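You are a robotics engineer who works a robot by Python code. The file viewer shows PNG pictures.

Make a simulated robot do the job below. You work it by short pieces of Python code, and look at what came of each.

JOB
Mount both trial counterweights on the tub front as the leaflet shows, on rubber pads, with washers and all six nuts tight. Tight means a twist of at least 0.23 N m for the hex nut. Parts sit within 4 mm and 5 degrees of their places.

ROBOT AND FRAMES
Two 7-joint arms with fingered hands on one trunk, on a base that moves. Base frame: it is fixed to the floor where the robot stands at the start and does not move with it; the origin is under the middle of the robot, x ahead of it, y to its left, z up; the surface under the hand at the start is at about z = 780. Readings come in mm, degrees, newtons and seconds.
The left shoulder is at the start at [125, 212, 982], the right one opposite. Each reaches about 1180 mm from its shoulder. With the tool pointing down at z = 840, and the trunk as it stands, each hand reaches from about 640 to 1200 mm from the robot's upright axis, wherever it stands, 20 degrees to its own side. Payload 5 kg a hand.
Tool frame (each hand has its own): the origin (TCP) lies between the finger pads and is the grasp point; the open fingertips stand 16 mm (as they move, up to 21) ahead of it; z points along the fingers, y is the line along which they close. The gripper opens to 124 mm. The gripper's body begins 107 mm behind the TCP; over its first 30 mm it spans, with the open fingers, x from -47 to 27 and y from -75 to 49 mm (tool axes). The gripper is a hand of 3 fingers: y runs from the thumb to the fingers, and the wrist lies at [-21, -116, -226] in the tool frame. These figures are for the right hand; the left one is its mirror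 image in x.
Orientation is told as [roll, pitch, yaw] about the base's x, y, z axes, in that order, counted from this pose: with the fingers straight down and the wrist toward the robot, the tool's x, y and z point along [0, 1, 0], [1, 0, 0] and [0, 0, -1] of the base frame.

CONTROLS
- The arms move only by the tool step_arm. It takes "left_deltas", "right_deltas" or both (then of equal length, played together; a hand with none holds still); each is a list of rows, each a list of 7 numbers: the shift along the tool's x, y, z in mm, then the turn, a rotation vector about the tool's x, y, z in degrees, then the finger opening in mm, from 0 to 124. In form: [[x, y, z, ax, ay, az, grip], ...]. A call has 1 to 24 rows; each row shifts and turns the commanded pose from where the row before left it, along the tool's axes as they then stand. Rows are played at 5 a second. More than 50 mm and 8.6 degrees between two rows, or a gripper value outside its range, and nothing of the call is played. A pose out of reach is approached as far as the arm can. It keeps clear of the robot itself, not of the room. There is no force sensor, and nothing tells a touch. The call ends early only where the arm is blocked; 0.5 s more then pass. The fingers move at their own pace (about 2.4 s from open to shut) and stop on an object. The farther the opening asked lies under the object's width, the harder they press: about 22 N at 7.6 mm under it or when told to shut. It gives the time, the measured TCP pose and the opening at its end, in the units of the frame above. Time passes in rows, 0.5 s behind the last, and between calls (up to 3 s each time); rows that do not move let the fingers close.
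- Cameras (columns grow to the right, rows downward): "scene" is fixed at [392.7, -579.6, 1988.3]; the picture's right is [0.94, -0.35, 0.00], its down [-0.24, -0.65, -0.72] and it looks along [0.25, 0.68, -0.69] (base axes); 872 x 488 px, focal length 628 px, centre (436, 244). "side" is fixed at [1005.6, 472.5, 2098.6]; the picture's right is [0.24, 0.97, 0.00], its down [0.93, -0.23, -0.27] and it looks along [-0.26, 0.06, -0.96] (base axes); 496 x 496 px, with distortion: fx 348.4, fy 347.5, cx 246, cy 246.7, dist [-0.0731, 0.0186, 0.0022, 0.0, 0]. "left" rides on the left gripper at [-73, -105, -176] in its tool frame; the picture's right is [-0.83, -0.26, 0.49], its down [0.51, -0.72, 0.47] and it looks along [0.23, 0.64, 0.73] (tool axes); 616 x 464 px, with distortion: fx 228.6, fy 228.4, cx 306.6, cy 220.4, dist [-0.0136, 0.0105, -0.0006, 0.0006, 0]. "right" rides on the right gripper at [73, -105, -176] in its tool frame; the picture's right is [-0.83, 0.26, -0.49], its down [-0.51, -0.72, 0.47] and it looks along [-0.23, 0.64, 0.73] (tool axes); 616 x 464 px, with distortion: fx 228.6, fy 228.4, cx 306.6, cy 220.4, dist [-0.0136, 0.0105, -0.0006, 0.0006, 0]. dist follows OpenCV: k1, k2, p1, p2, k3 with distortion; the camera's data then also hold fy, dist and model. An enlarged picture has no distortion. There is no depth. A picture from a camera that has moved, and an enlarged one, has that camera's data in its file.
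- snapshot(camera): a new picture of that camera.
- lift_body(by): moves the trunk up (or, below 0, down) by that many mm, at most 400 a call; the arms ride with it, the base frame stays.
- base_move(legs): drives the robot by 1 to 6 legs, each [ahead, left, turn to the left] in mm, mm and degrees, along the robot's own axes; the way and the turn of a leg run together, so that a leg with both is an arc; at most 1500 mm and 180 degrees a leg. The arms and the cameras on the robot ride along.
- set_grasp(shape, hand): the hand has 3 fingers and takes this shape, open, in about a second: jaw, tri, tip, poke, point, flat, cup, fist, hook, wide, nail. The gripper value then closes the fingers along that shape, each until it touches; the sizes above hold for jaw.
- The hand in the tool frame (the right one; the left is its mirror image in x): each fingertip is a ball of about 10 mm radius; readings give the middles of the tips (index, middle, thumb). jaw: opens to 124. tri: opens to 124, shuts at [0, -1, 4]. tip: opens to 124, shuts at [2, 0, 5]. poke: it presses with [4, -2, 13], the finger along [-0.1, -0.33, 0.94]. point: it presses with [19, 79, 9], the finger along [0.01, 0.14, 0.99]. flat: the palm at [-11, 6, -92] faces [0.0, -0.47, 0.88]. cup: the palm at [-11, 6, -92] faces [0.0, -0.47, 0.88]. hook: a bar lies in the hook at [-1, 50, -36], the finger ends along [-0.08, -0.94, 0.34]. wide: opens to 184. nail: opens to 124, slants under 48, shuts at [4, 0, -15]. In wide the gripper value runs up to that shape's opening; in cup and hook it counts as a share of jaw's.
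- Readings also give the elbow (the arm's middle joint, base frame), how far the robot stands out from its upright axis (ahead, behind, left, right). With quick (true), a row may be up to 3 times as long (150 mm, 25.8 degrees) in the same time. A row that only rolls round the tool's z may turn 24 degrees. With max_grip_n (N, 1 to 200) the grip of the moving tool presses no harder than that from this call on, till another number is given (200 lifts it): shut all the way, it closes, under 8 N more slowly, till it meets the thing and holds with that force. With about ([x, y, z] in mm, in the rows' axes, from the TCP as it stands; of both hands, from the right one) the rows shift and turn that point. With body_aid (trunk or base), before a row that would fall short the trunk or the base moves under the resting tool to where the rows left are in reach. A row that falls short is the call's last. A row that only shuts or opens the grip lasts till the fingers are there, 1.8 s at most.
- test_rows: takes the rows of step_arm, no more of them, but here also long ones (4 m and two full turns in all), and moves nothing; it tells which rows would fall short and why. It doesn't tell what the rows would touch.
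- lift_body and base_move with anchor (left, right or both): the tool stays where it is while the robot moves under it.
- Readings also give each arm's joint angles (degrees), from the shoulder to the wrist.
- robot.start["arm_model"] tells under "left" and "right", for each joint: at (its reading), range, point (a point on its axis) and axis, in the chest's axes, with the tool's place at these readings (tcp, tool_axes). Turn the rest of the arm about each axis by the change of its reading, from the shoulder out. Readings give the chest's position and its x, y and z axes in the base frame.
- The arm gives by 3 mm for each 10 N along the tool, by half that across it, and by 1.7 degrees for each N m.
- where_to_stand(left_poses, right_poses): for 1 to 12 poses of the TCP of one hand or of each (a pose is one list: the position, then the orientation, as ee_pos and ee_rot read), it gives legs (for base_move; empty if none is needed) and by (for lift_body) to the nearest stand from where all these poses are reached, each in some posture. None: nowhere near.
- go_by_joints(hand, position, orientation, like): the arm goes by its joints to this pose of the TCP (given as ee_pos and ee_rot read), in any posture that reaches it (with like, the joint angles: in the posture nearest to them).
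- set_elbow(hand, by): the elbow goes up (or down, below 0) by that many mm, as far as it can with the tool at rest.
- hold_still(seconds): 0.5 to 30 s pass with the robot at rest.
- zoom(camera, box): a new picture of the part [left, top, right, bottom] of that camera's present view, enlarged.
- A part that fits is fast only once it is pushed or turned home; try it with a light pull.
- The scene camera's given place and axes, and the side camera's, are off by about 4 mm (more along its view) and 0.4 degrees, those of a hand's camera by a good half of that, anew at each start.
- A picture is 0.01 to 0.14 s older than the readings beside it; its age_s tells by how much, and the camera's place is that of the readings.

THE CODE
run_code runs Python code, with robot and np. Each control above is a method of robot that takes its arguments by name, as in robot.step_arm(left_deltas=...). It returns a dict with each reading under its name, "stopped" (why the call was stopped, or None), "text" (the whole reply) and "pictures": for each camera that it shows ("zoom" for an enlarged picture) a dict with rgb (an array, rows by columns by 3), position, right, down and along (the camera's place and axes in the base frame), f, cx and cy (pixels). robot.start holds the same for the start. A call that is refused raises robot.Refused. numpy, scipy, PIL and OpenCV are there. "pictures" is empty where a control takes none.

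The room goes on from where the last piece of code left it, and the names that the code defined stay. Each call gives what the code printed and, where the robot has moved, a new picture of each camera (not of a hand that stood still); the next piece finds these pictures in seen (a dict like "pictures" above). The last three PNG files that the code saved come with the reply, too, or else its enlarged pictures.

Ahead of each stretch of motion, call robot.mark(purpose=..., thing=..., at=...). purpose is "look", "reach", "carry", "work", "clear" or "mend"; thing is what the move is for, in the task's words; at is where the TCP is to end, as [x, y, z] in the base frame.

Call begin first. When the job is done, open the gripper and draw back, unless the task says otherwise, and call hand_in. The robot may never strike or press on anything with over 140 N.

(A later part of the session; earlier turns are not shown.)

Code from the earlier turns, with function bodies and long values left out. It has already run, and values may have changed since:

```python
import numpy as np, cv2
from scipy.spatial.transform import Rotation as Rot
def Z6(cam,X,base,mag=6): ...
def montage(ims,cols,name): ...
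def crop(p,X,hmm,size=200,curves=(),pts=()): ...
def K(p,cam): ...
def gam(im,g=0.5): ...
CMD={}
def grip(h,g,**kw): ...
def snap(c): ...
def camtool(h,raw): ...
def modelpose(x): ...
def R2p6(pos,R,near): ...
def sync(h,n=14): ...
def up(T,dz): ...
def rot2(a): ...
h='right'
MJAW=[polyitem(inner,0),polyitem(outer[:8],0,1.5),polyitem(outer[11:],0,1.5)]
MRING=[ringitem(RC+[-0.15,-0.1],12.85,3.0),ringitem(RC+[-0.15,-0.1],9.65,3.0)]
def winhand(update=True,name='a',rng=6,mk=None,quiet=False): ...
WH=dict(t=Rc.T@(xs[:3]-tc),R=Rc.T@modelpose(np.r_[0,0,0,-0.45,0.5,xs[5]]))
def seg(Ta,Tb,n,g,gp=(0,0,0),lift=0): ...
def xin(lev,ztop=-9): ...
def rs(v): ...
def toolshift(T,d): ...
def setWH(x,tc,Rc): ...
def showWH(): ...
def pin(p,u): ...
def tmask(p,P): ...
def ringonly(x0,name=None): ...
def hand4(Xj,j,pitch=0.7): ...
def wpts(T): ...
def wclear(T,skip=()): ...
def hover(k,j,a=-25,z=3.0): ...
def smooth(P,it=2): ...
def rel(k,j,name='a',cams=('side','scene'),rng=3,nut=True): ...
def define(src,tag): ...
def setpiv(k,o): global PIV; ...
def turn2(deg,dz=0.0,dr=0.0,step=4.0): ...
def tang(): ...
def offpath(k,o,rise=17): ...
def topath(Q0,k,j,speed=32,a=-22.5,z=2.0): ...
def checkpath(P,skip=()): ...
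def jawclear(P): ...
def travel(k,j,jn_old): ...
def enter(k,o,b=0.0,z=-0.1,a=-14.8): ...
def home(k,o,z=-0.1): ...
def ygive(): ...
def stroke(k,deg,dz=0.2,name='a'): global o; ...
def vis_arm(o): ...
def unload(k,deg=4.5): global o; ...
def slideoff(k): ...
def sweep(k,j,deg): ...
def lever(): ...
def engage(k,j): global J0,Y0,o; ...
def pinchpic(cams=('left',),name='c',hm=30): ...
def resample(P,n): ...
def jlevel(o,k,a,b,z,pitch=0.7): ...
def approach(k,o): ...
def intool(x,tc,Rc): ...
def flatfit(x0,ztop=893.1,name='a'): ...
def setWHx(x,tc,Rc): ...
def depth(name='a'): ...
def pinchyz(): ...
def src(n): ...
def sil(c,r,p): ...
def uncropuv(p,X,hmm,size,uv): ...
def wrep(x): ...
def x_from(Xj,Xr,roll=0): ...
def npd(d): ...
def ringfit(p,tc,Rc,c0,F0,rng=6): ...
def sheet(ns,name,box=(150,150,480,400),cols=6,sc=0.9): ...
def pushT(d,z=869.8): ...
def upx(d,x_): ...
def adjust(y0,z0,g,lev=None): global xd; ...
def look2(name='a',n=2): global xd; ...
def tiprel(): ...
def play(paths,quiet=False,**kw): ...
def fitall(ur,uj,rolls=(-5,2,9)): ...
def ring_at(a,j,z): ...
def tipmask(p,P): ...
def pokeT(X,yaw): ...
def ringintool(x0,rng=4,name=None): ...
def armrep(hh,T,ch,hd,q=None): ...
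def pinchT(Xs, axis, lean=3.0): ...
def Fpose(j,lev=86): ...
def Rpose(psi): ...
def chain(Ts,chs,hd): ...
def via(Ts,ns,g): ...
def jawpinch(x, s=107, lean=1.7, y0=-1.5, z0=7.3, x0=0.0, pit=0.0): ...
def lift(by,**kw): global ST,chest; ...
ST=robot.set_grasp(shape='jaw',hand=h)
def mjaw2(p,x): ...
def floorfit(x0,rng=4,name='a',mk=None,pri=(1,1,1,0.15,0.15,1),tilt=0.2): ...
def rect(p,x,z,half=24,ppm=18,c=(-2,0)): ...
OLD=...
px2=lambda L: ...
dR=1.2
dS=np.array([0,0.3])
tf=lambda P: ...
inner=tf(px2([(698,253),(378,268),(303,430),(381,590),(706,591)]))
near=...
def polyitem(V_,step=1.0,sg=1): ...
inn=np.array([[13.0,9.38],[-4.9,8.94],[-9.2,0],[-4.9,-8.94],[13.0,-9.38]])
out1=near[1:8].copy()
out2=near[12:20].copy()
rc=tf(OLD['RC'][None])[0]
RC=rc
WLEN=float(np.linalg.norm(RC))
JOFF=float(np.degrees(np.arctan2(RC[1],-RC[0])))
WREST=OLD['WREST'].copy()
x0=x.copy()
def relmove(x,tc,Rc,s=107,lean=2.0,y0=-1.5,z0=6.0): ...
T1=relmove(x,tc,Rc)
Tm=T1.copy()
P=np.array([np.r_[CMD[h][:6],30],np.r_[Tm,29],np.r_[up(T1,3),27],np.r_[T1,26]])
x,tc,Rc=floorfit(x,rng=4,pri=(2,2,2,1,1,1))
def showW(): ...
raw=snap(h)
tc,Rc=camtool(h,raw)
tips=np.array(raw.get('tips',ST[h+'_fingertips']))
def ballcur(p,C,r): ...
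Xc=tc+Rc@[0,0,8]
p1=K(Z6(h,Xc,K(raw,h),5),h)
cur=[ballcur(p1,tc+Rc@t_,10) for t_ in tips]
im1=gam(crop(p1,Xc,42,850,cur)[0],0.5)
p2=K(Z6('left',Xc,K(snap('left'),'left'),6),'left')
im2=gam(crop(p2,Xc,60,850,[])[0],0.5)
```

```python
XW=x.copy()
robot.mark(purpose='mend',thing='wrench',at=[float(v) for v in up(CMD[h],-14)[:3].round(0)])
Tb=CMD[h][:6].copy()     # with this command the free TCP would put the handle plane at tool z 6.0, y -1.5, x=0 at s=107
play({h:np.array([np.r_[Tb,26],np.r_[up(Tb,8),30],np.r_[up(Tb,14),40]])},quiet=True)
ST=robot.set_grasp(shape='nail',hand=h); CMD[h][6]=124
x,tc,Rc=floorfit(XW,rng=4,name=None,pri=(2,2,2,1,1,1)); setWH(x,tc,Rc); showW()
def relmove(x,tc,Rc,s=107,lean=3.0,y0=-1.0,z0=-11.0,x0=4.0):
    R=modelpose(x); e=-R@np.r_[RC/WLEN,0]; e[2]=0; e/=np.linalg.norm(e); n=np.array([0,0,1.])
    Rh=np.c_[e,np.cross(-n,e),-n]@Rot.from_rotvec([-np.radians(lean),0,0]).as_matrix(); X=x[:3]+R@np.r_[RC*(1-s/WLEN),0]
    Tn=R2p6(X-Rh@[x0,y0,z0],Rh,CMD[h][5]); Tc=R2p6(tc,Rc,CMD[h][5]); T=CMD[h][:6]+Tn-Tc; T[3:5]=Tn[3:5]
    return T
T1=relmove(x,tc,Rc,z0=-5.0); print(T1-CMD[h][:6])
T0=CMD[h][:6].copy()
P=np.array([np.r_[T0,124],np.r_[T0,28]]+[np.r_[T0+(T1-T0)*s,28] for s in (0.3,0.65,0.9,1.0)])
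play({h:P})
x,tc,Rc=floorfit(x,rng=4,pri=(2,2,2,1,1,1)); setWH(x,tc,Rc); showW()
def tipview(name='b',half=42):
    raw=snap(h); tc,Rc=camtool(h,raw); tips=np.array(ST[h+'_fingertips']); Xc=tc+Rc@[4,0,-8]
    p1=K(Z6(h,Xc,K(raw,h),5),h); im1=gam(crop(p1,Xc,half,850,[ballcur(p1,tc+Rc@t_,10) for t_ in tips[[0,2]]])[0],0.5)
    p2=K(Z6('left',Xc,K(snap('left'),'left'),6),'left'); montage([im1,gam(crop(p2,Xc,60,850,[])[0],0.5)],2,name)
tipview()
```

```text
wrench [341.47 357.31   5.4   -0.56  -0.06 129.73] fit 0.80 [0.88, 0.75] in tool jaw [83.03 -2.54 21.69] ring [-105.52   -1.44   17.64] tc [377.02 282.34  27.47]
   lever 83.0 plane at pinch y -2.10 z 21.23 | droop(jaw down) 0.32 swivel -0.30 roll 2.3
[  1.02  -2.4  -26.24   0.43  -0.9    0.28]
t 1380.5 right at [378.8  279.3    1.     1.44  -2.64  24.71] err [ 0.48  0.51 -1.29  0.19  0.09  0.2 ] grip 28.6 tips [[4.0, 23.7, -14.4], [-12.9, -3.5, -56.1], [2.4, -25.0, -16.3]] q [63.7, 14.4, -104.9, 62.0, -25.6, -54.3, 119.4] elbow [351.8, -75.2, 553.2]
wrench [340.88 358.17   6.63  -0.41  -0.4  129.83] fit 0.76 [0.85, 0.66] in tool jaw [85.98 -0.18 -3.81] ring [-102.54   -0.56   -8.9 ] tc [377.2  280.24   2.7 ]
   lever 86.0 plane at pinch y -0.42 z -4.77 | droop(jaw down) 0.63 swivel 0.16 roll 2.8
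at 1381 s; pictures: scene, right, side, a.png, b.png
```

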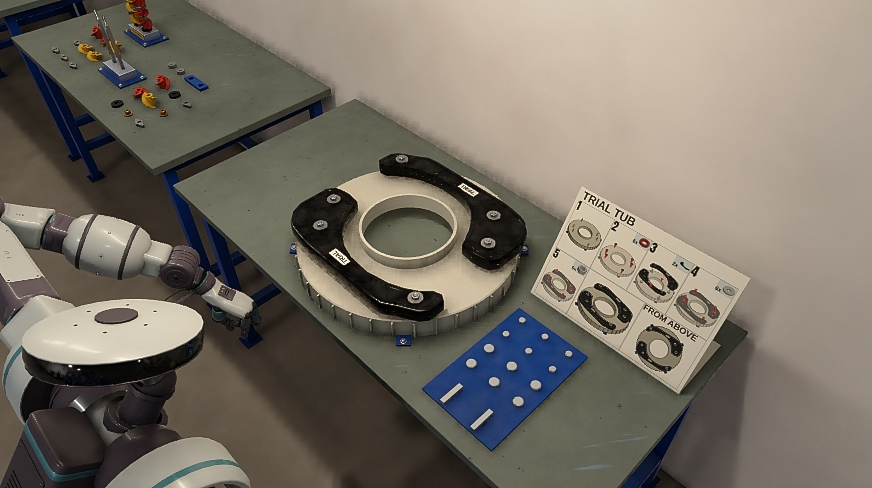

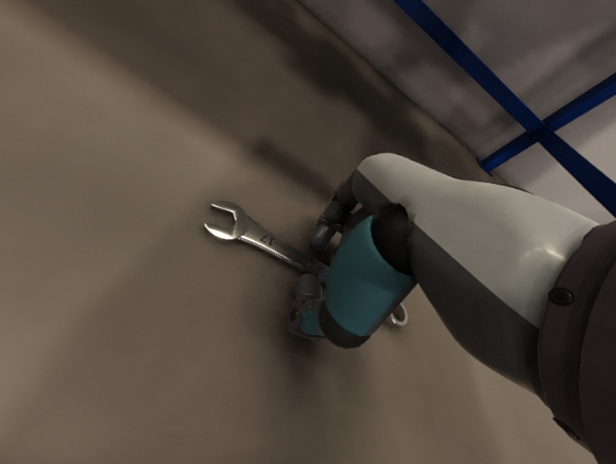

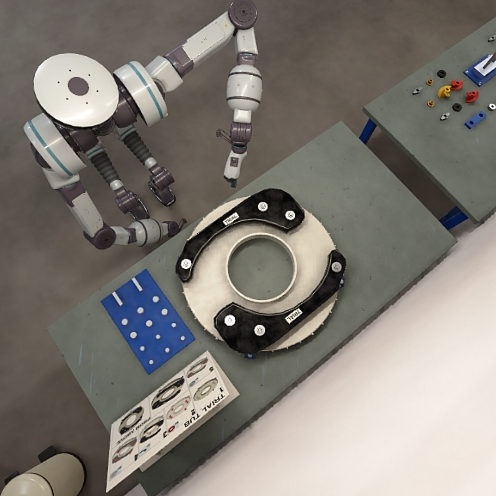

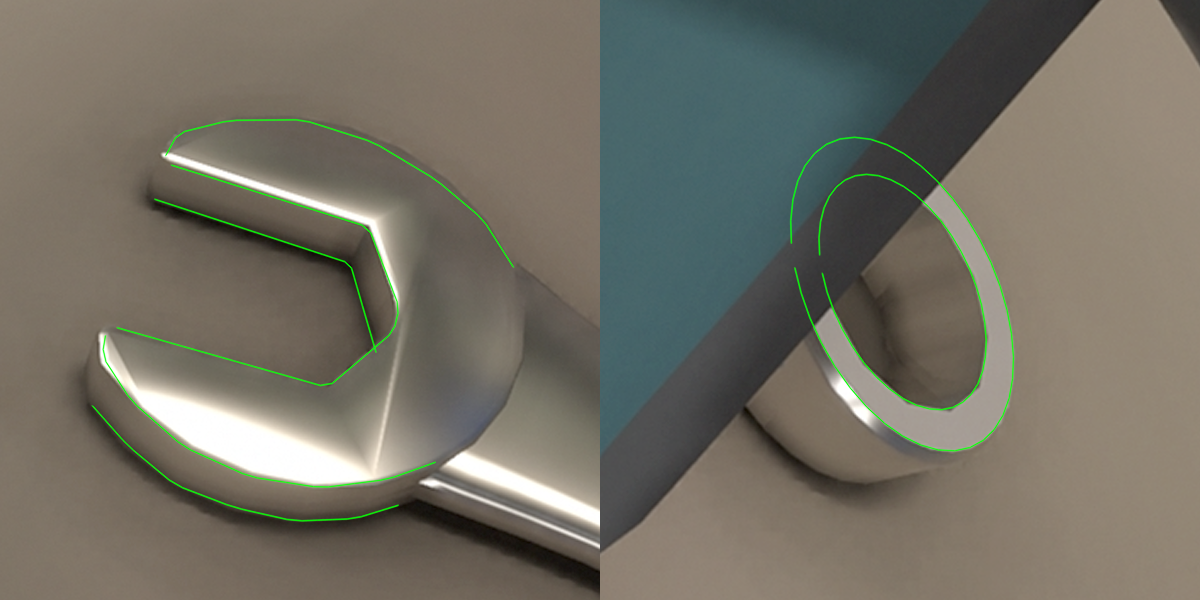

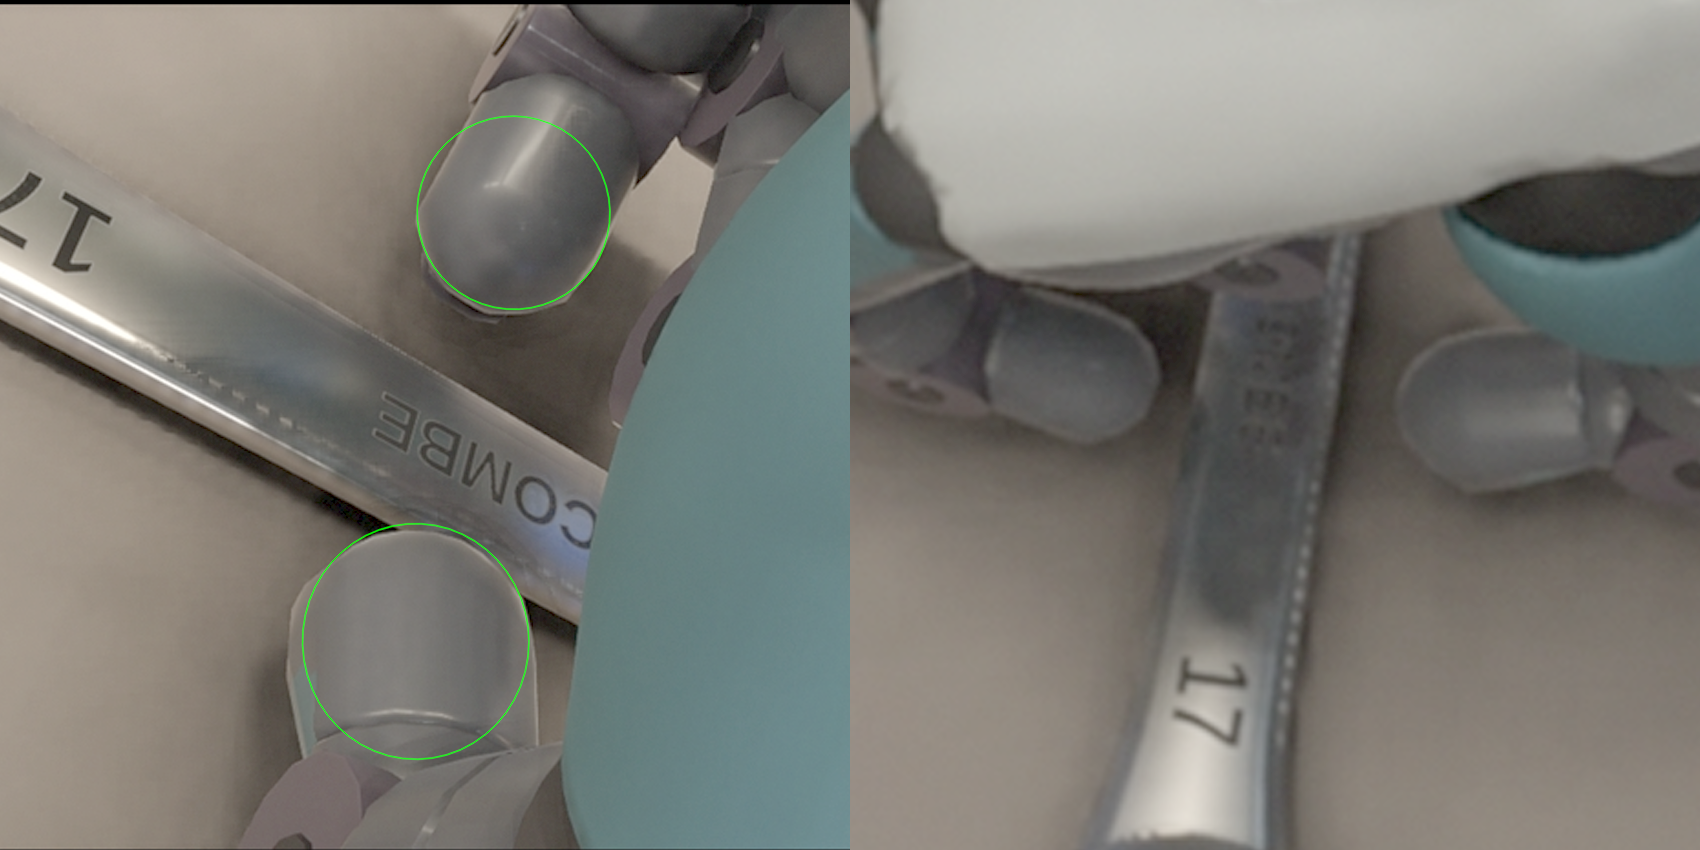

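```python
robot.mark(purpose='reach',thing='wrench',at=[float(v) for v in up(CMD[h],-8.5)[:3].round(0)])
T0=CMD[h][:6].copy(); T1=up(T0,-8.4)
play({h:np.array([np.r_[T0,28],np.r_[up(T0,-2),24],np.r_[up(T0,-4.5),21],np.r_[up(T0,-7),21],np.r_[T1,21]])})
x,tc,Rc=floorfit(x,rng=4,name=None,pri=(2,2,2,1,1,1),mk=tmask); setWH(x,tc,Rc); showW()
grip(h,0,max_grip_n=6)
x,tc,Rc=floorfit(x,rng=4,pri=(2,2,2,1,2,1),mk=tmask); setWH(x,tc,Rc); showW()
tipview()
```

```text
t 1381.8 right at [376.6  281.    -6.6    1.27  -2.5   24.8 ] err [-1.72  2.21 -0.49  0.02  0.23  0.3 ] grip 22.6 tips [[5.9, 18.8, -15.5], [-13.0, -5.5, -59.9], [3.0, -21.0, -18.3]] q [63.6, 13.4, -105.8, 59.9, -25.6, -53.4, 120.7] elbow [349.6, -66.0, 551.4]
wrench [340.5  357.22   5.86  -0.38  -0.38 130.34] fit 0.86 [0.84, 0.74] in tool jaw [ 85.15  -1.04 -11.63] ring [-103.37    0.13  -16.74] tc [377.64 280.62  -5.93]
   lever 85.2 plane at pinch y -0.58 z -12.58 | droop(jaw down) 0.64 swivel -0.31 roll 2.7
t 1382.5 right at [376.3  279.7   -5.4    1.36  -2.46  24.8 ] err [-2.02  0.91  0.71  0.11  0.27  0.3 ] grip 19.5 tips [[4.3, 20.2, -14.9], [-13.3, -4.0, -56.5], [3.1, -17.8, -17.1]] q [63.6, 13.4, -105.7, 60.1, -25.6, -53.4, 120.6] elbow [349.6, -66.0, 551.4]
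wrench [339.36 357.93   5.1   -0.38  -0.35 130.31] fit 0.88 [0.85, 0.76] in tool jaw [ 84.72  -1.04 -10.83] ring [-103.8     0.2   -16.14] tc [376.21 281.68  -6.01]
   lever 84.7 plane at pinch y -0.54 z -11.87 | droop(jaw down) 0.70 swivel -0.33 roll 2.7
at 1383 s; pictures: scene, right, side, a.png, b.png
```

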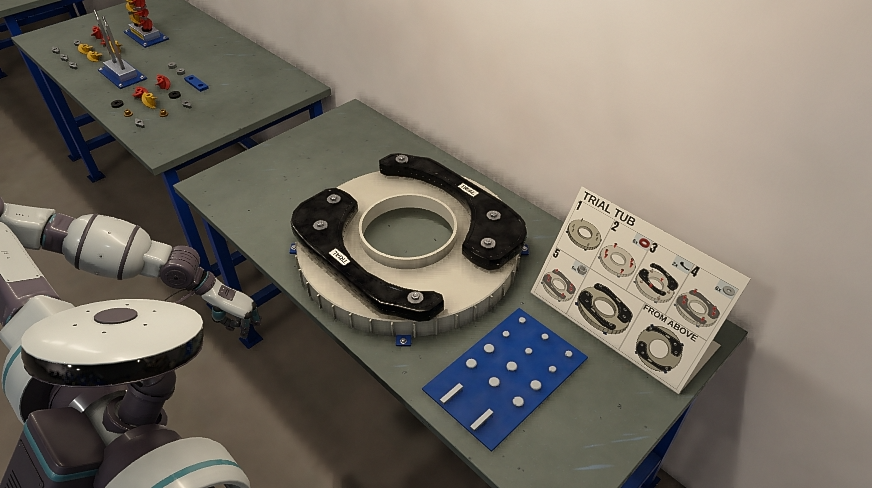

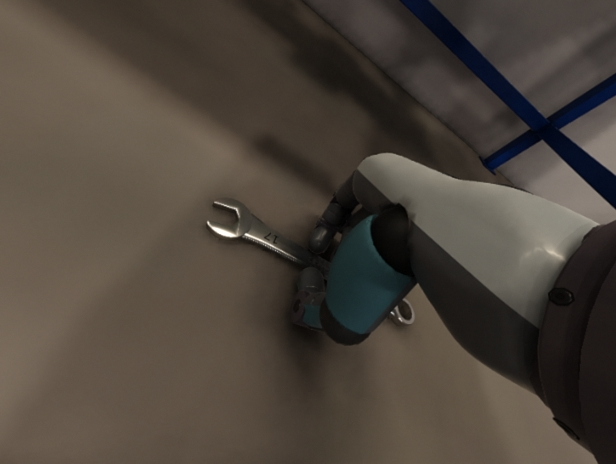

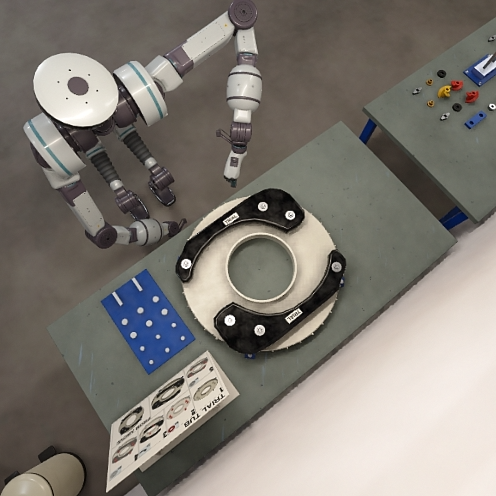

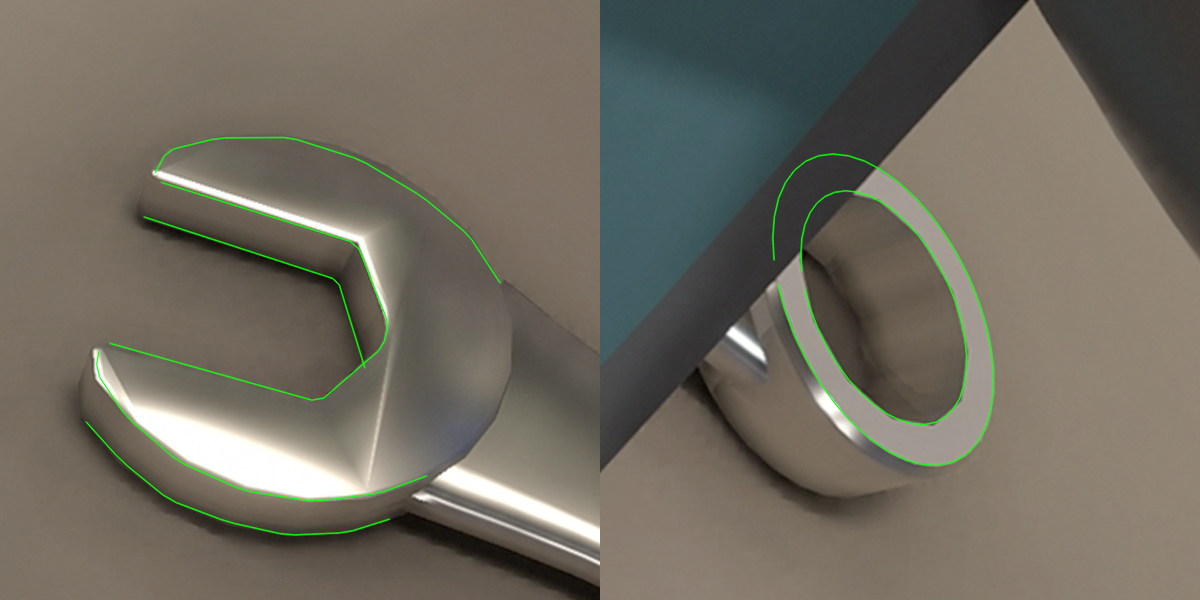

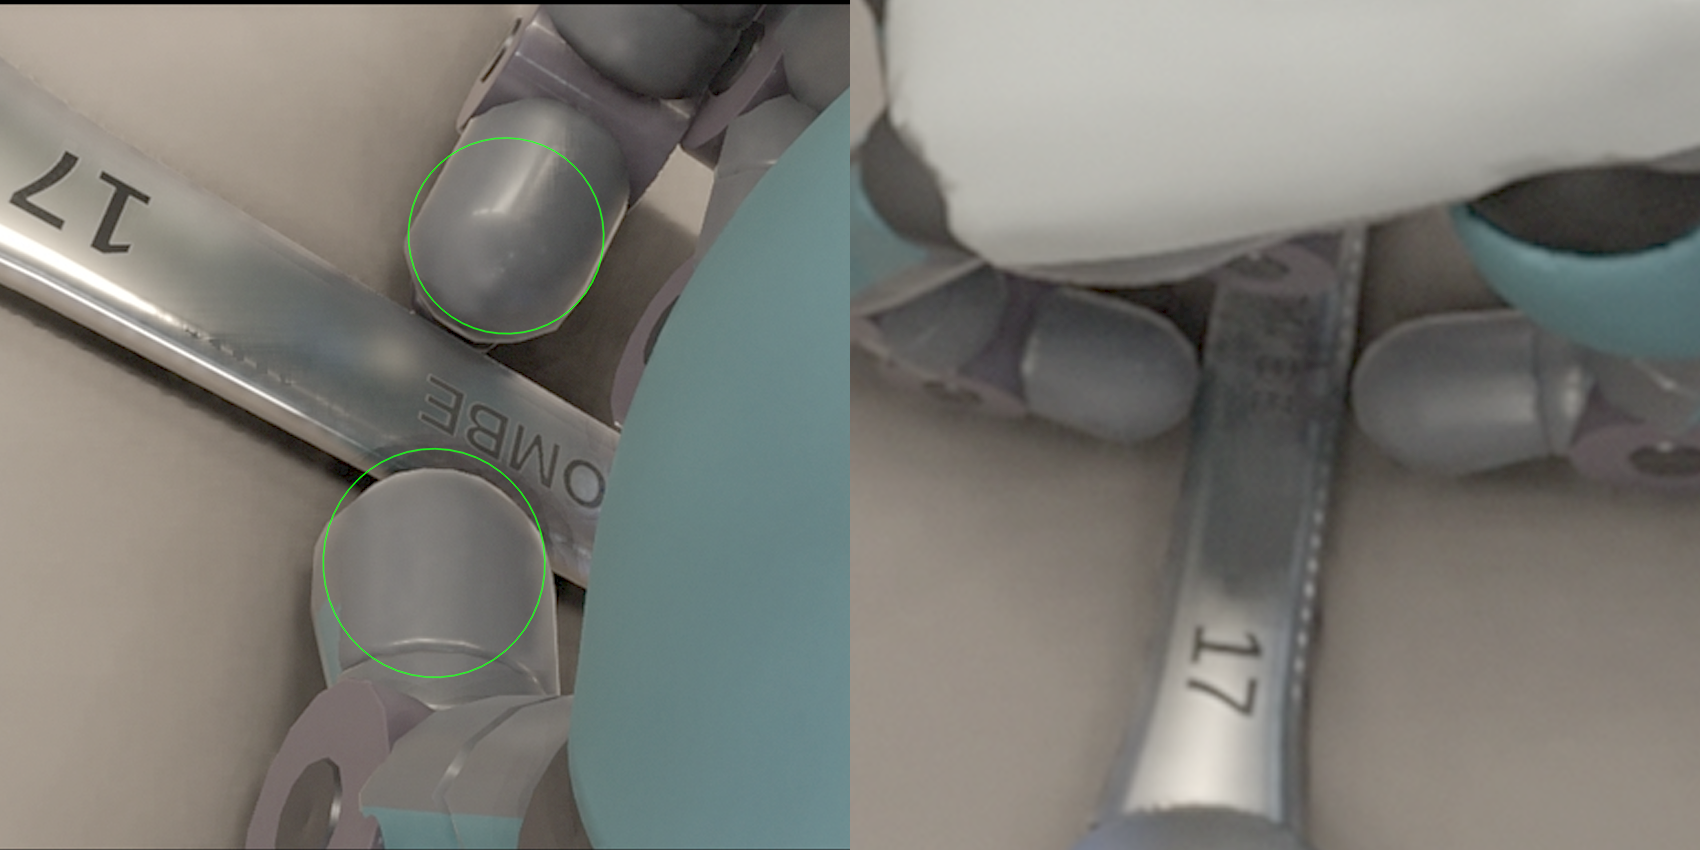

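```python
grip(h,0,max_grip_n=7)
x,tc,Rc=floorfit(x,rng=3,name=None,pri=(2,2,2,1,3,1),mk=tmask); setWH(x,tc,Rc); showW()
tipview('b',30)
```

```text
t 1382.8 right at [376.1  280.7   -4.6    1.36  -2.46  24.9 ] err [-2.22  1.91  1.51  0.12  0.28  0.4 ] grip 18.8 tips [[4.3, 20.2, -14.9], [-13.3, -4.0, -56.5], [3.1, -17.8, -15.7]] q [63.6, 13.5, -105.7, 60.2, -25.5, -53.5, 120.5] elbow [349.6, -66.0, 551.4]
wrench [339.48 357.96   5.1   -0.44  -0.26 130.37] fit 0.85 [0.86, 0.8] in tool jaw [ 84.48  -0.63 -10.72] ring [-104.03    0.77  -16.11] tc [375.86 281.75  -5.92]
   lever 84.5 plane at pinch y -0.07 z -11.79 | droop(jaw down) 0.73 swivel -0.38 roll 2.7
at 1384 s; pictures: scene, side, b.png
```

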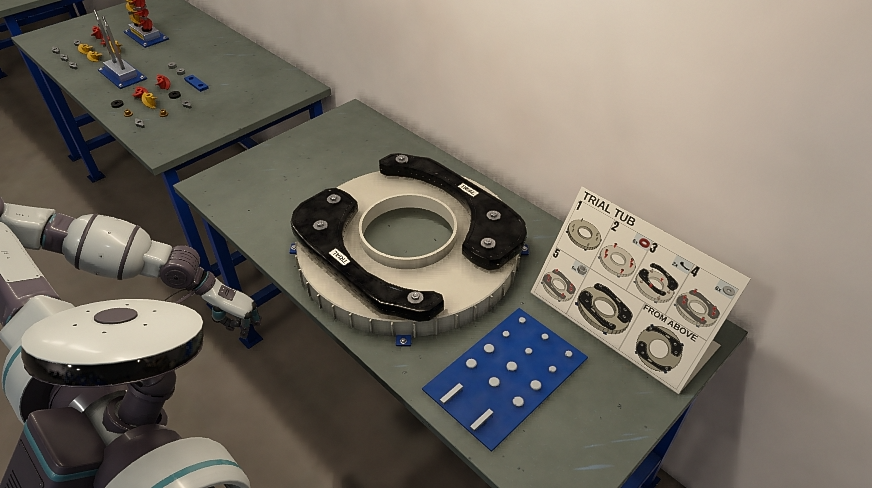

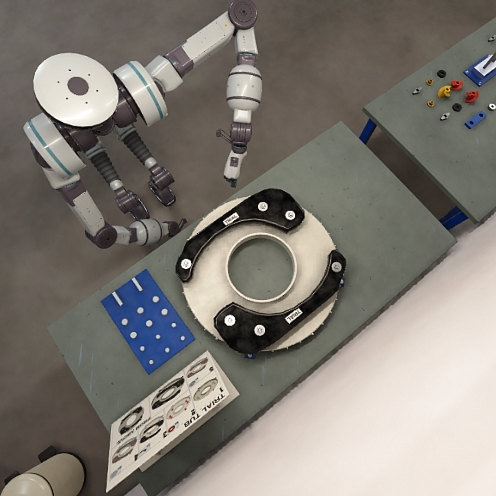

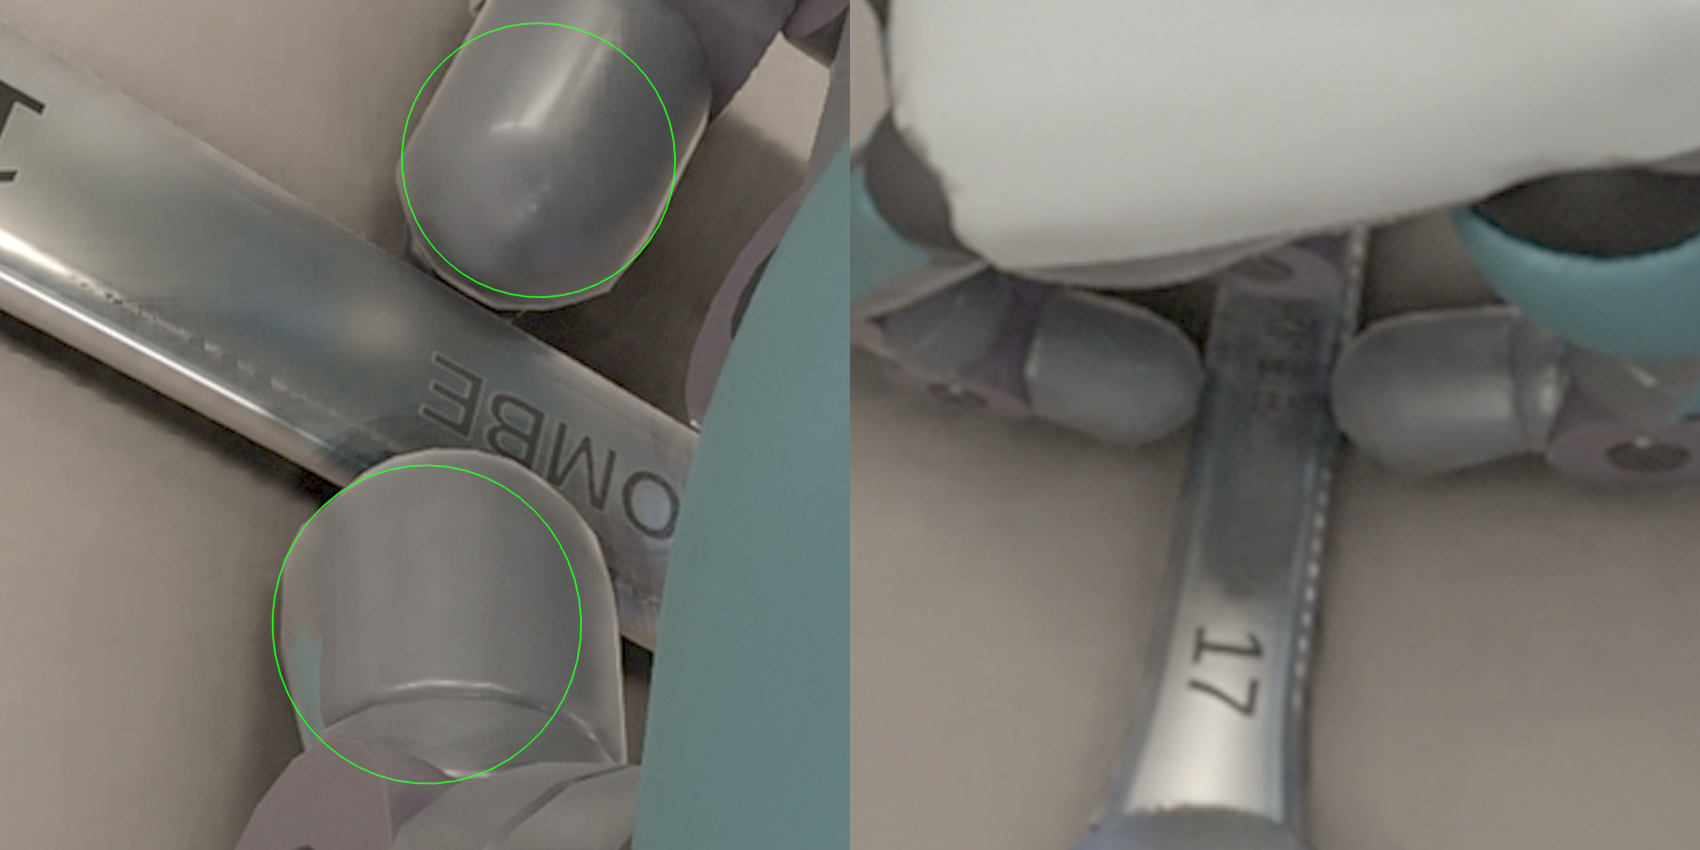

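```python
ST=robot.hold_still(seconds=1.0); print(ST['t'],ST['right_grip_width'],ST['right_fingertips'],ST['right_ee_pos'])
x,tc,Rc=floorfit(x,rng=3,name=None,pri=(2,2,2,1,3,1),mk=tmask); setWH(x,tc,Rc); showW()
tipview('b',30)
```

```text
1384.9 14.4 [[4.5, 16.7, -14.4], [-12.6, -4.1, -65.7], [2.6, -14.9, -16.3]] [378.1, 279.9, -5.4]
wrench [340.82 356.14   4.73  -0.41  -0.3  130.15] fit 0.87 [0.85, 0.78] in tool jaw [ 85.16  -1.53 -11.61] ring [-103.36   -0.45  -16.71] tc [378.22 279.63  -7.  ]
   lever 85.2 plane at pinch y -1.11 z -12.56 | droop(jaw down) 0.64 swivel -0.28 roll 2.9
at 1385 s; pictures: scene, side, b.png
```

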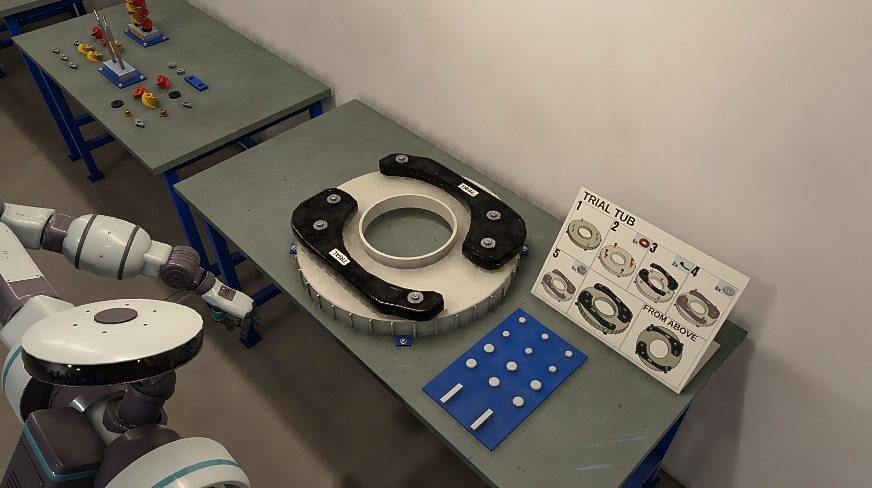

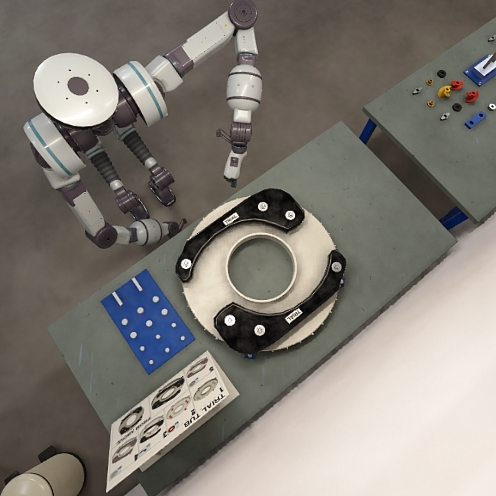

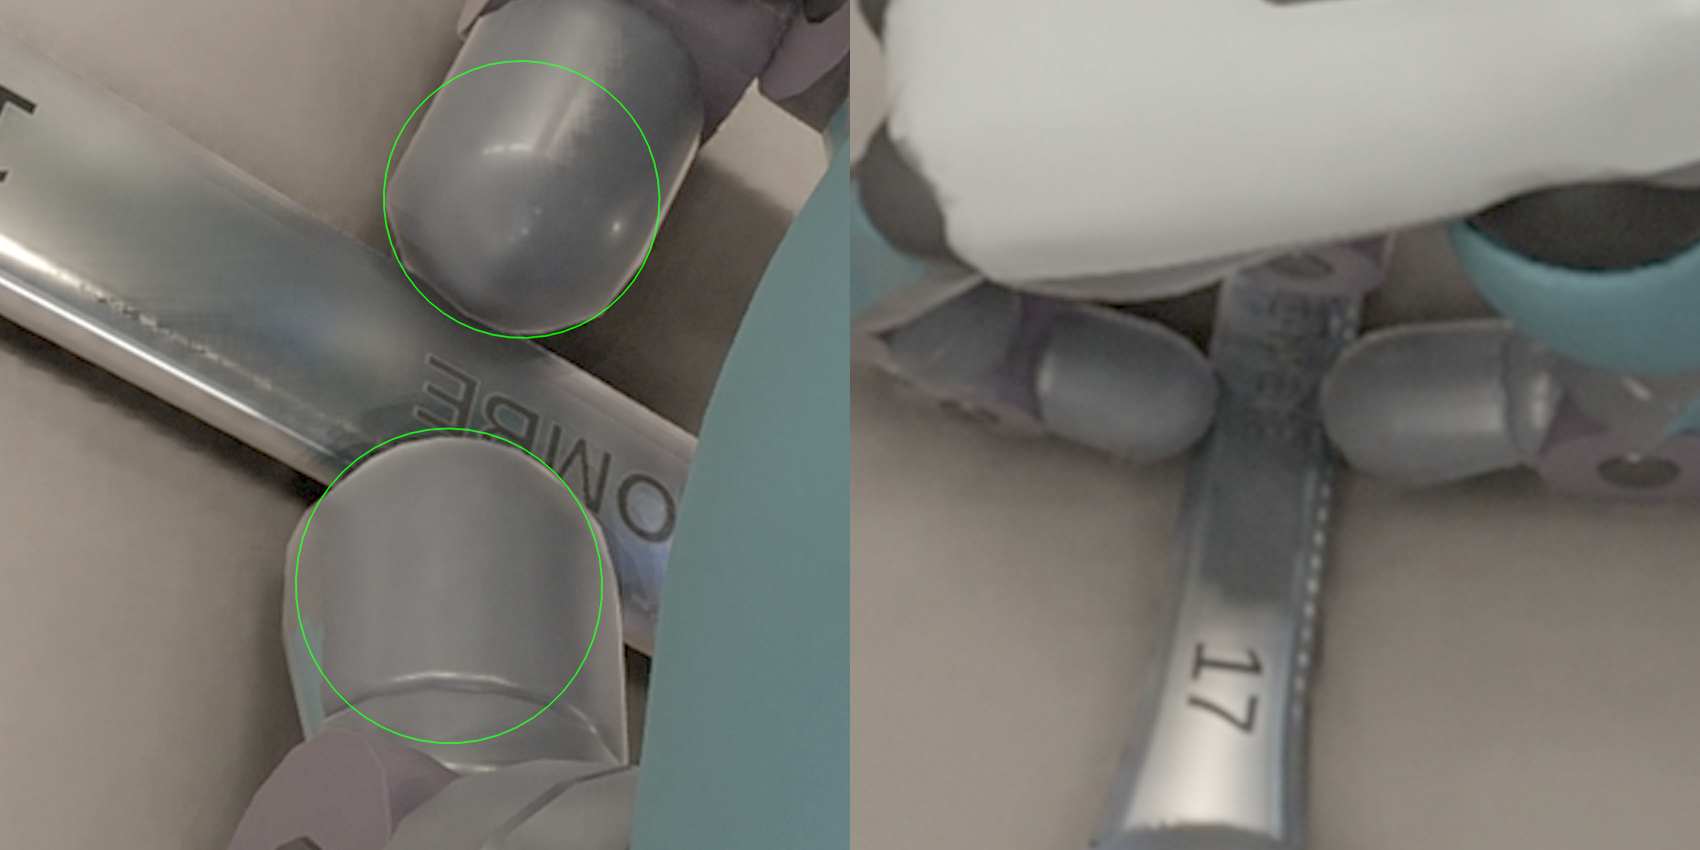

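```python
LEV=81.0
_s='''
def winhand(update=True,name='a',rng=6,mk=None,quiet=False):
    raw=snap(h); tc,Rc=camtool(h,raw); x0=wpred(tc,Rc)
    V_,raw=wviews(x0,cams=(h,),mk=tmask); tc,Rc=camtool(h,raw); x0=wpred(tc,Rc); R0=modelpose(x0)
    V_[0]=(V_[0][0],mjaw2(V_[0][0],x0))+V_[0][2:]
    tg=[]
    for (p,M,_,_),loc in zip(V_,(np.zeros(3),np.r_[RC,3])):
        D,s=find2d(p,M,x0,rng,0.3); X=x0[:3]+R0@loc+D; v=X-p['position']; tg.append((loc,X,v/np.linalg.norm(v),s))
    def res(y): return np.concatenate([np.cross(y[:3]+modelpose(y)@loc-X,v)/0.3 for loc,X,v,s in tg]+[gp(y)])
    g0=np.r_[RC*LEV/WLEN,-3.3]
    def gp(y):
        R=modelpose(y); dg=Rc.T@(y[:3]+R@g0-x0[:3]-R0@g0); dr=np.degrees(Rc.T@Rot.from_matrix(R@R0.T).as_rotvec())
        return np.r_[dg/[1.0,0.8,1.0],dr[0]/0.5]
    x1=least_squares(res,x0).x
    x,fr,info=efit(V_,x1,ws=(1.2,0.8,0.5,0.4),prior=(1.5,1.5,1.5,2,2,1))
    t=Rc.T@(x[:3]-tc); R=Rc.T@modelpose(x); rg=t+R@np.r_[RC,3]
    if not quiet: print('in hand: jaw',t.round(2),'ring',rg.round(2),'turn',np.degrees(Rot.from_matrix(R@WH['R'].T).as_rotvec()).round(2),'fit %.2f'%fr,[round(float(q[3]),2) for q in tg],'t',raw.get('t',ST['t']))
    if update and fr>0.55: WH.update(t=t,R=R)
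    WH['fr']=fr
    if name: wshow(V_,x,name,size=600)
    return x,V_,tc,Rc
def hand4(Xj,j,pitch=0.5):
    a=j-JOFF; side=np.r_[-np.sin(np.radians(a)),np.cos(np.radians(a)),0]
    Rw=Rot.from_rotvec(np.radians(pitch)*side).as_matrix()@Rz(j); R=Rw@WH['R'].T
    T=R2p6(np.array(Xj,float)-R@WH['t'],R,a-90); T[:3]-=BIAS[h]; return T
def depthz():
    t,R=WH['t'],WH['R']; e=R@np.r_[RC,0]/WLEN; s=(4.5-t[0])/e[0]; return float((t+e*s)[2])
'''
define(_s,'plusx')
robot.mark(purpose='carry',thing='wrench',at=[767,407,895])
T0=CMD[h][:6].copy()
play({h:np.array([np.r_[up(T0,d),0] for d in (0,3,8,16)])})
x,V_,tc,Rc=winhand(rng=5); showWH(); print(x.round(2))
```

```text
t 1386.0 right at [377.1  280.    10.1    1.3   -2.59  24.7 ] err [-1.22  1.21  0.21  0.06  0.14  0.2 ] grip 12.2 tips [[6.1, 17.3, -14.5], [-13.4, -3.6, -69.3], [3.0, -14.0, -16.9]] q [64.0, 15.0, -105.1, 63.9, -25.0, -55.3, 118.8] elbow [356.1, -78.1, 556.9]
in hand: jaw [85.56 -0.06 -5.81] ring [-102.59   -1.62  -18.54] turn [ 4.79 -2.31  1.03] fit 0.81 [0.61, 0.8] t 1386.0
   lever 81.2 top at pinch y -0.96 z -9.62 | droop(jaw down) 3.0 swivel 0.6 roll 7.8
[342.29 358.24  15.33  -4.4    3.18 129.14]
at 1386 s; pictures: scene, right, side, a.png
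```

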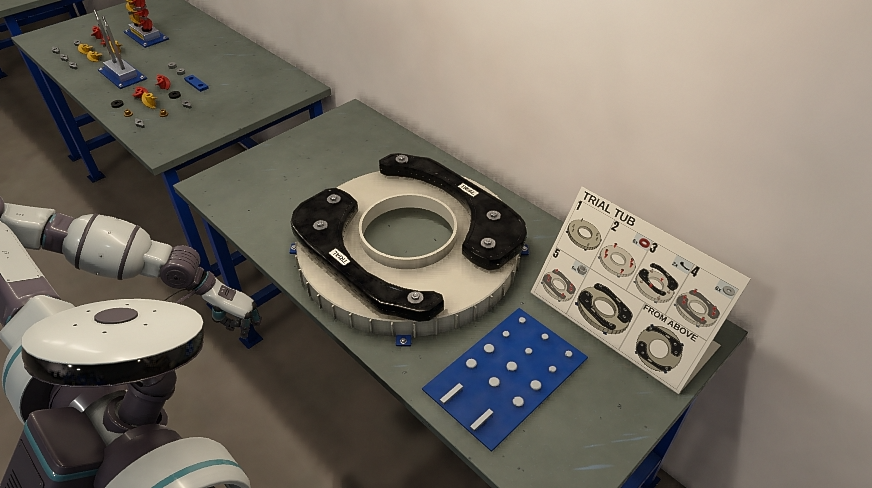

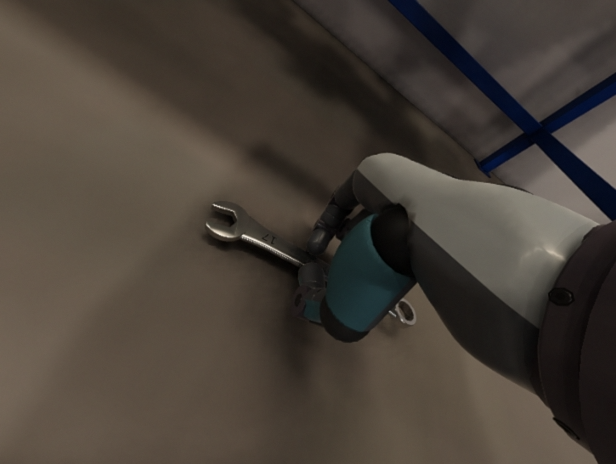

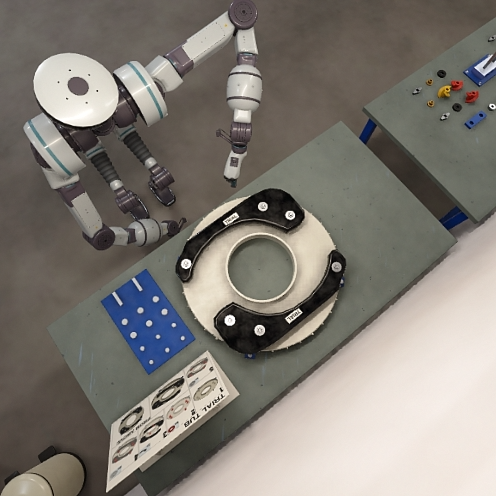

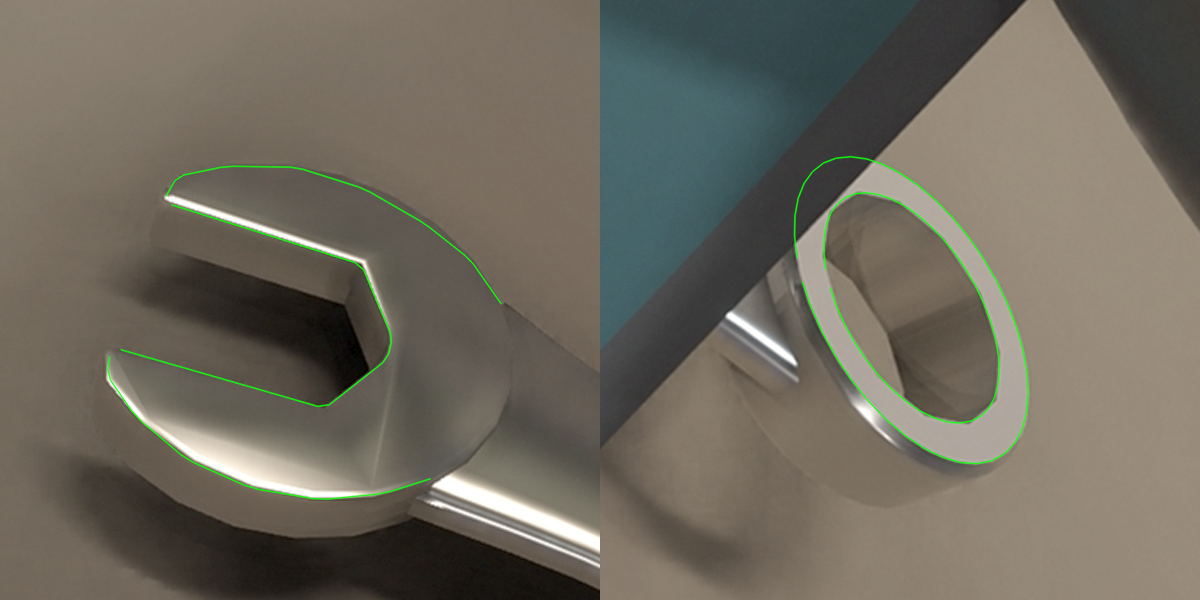

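```python
HIST=[(1386.0,depthz(),WH['t'].copy())]
def track(name=None):
    x,V_,tc,Rc=winhand(rng=4,name=name); showWH(); HIST.append((ST['t'],depthz(),WH['t'].copy())); return x,tc,Rc
x,tc,Rc=track()
assert WH['fr']>0.6 and depthz()<-9.3 and abs(WH['t'][2]-HIST[0][2][2])<2.0,'slipping'
T0=CMD[h][:6].copy(); T1=up(T0,310); T1[3:6]=hand4([0,0,0],129.8)[3:6]; print(T1)
play({h:seg(T0,T1,9,0)})
x,tc,Rc=track()
assert WH['fr']>0.6 and depthz()<-8.6,'slipping'
ST=robot.lift_body(by=290); print('lift',ST['stopped'],ST['t'],ST['trunk travel left (down, up)'],ST['chest position'],ST['right_ee_pos'],ST['right_ee_rot'],ST['right_grip_width'])
chest=(np.array(ST['chest position']),np.array(ST['chest axes']).T); sync(h,n=6)
x,tc,Rc=track('a')
```

```text
in hand: jaw [85.56  0.09 -5.54] ring [-102.58   -1.61  -18.54] turn [-0.08 -0.09  0.03] fit 0.81 [0.87, 0.88] t 1386.0
   lever 81.2 top at pinch y -0.87 z -9.46 | droop(jaw down) 3.1 swivel 0.6 roll 7.7
[378.32 278.79 319.89   5.5   -5.88  25.39]
t 1388.3 right at [378.6  279.   317.     5.49  -6.04  25.26] err [ 0.28  0.21 -2.89 -0.01 -0.15 -0.12] grip 12.0 tips [[5.0, 16.9, -15.4], [-12.7, -3.9, -70.9], [3.0, -14.0, -16.9]] q [74.5, 33.1, -102.7, 117.0, -18.5, -83.5, 102.2] elbow [454.9, -190.4, 639.5]
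in hand: jaw [85.25  1.98 -3.49] ring [-102.53   -4.14  -19.92] turn [-1.79 -1.08  1.21] fit 0.72 [0.69, 0.9] t 1388.3
   lever 81.0 top at pinch y -0.82 z -8.87 | droop(jaw down) 4.1 swivel 2.0 roll 6.0
lift None 1392.5 [-475.0, 88.0] [1.5, 99.0, 1292.7] [378.0, 280.3, 607.0] [2.2, -7.5, 25.3] 12.0
sync right [378.27 279.46 609.15   5.48  -5.75  25.47] was [378.32 278.79 319.89   5.5   -5.88  25.39] rms 0.37
in hand: jaw [85.32  2.26 -3.22] ring [-102.38   -4.53  -20.28] turn [ 0.1  -0.19  0.22] fit 0.84 [0.84, 0.99] t 1392.5
   lever 81.1 top at pinch y -0.84 z -8.88 | droop(jaw down) 4.3 swivel 2.2 roll 6.1
at 1392 s; pictures: scene, right, left, side, a.png
```

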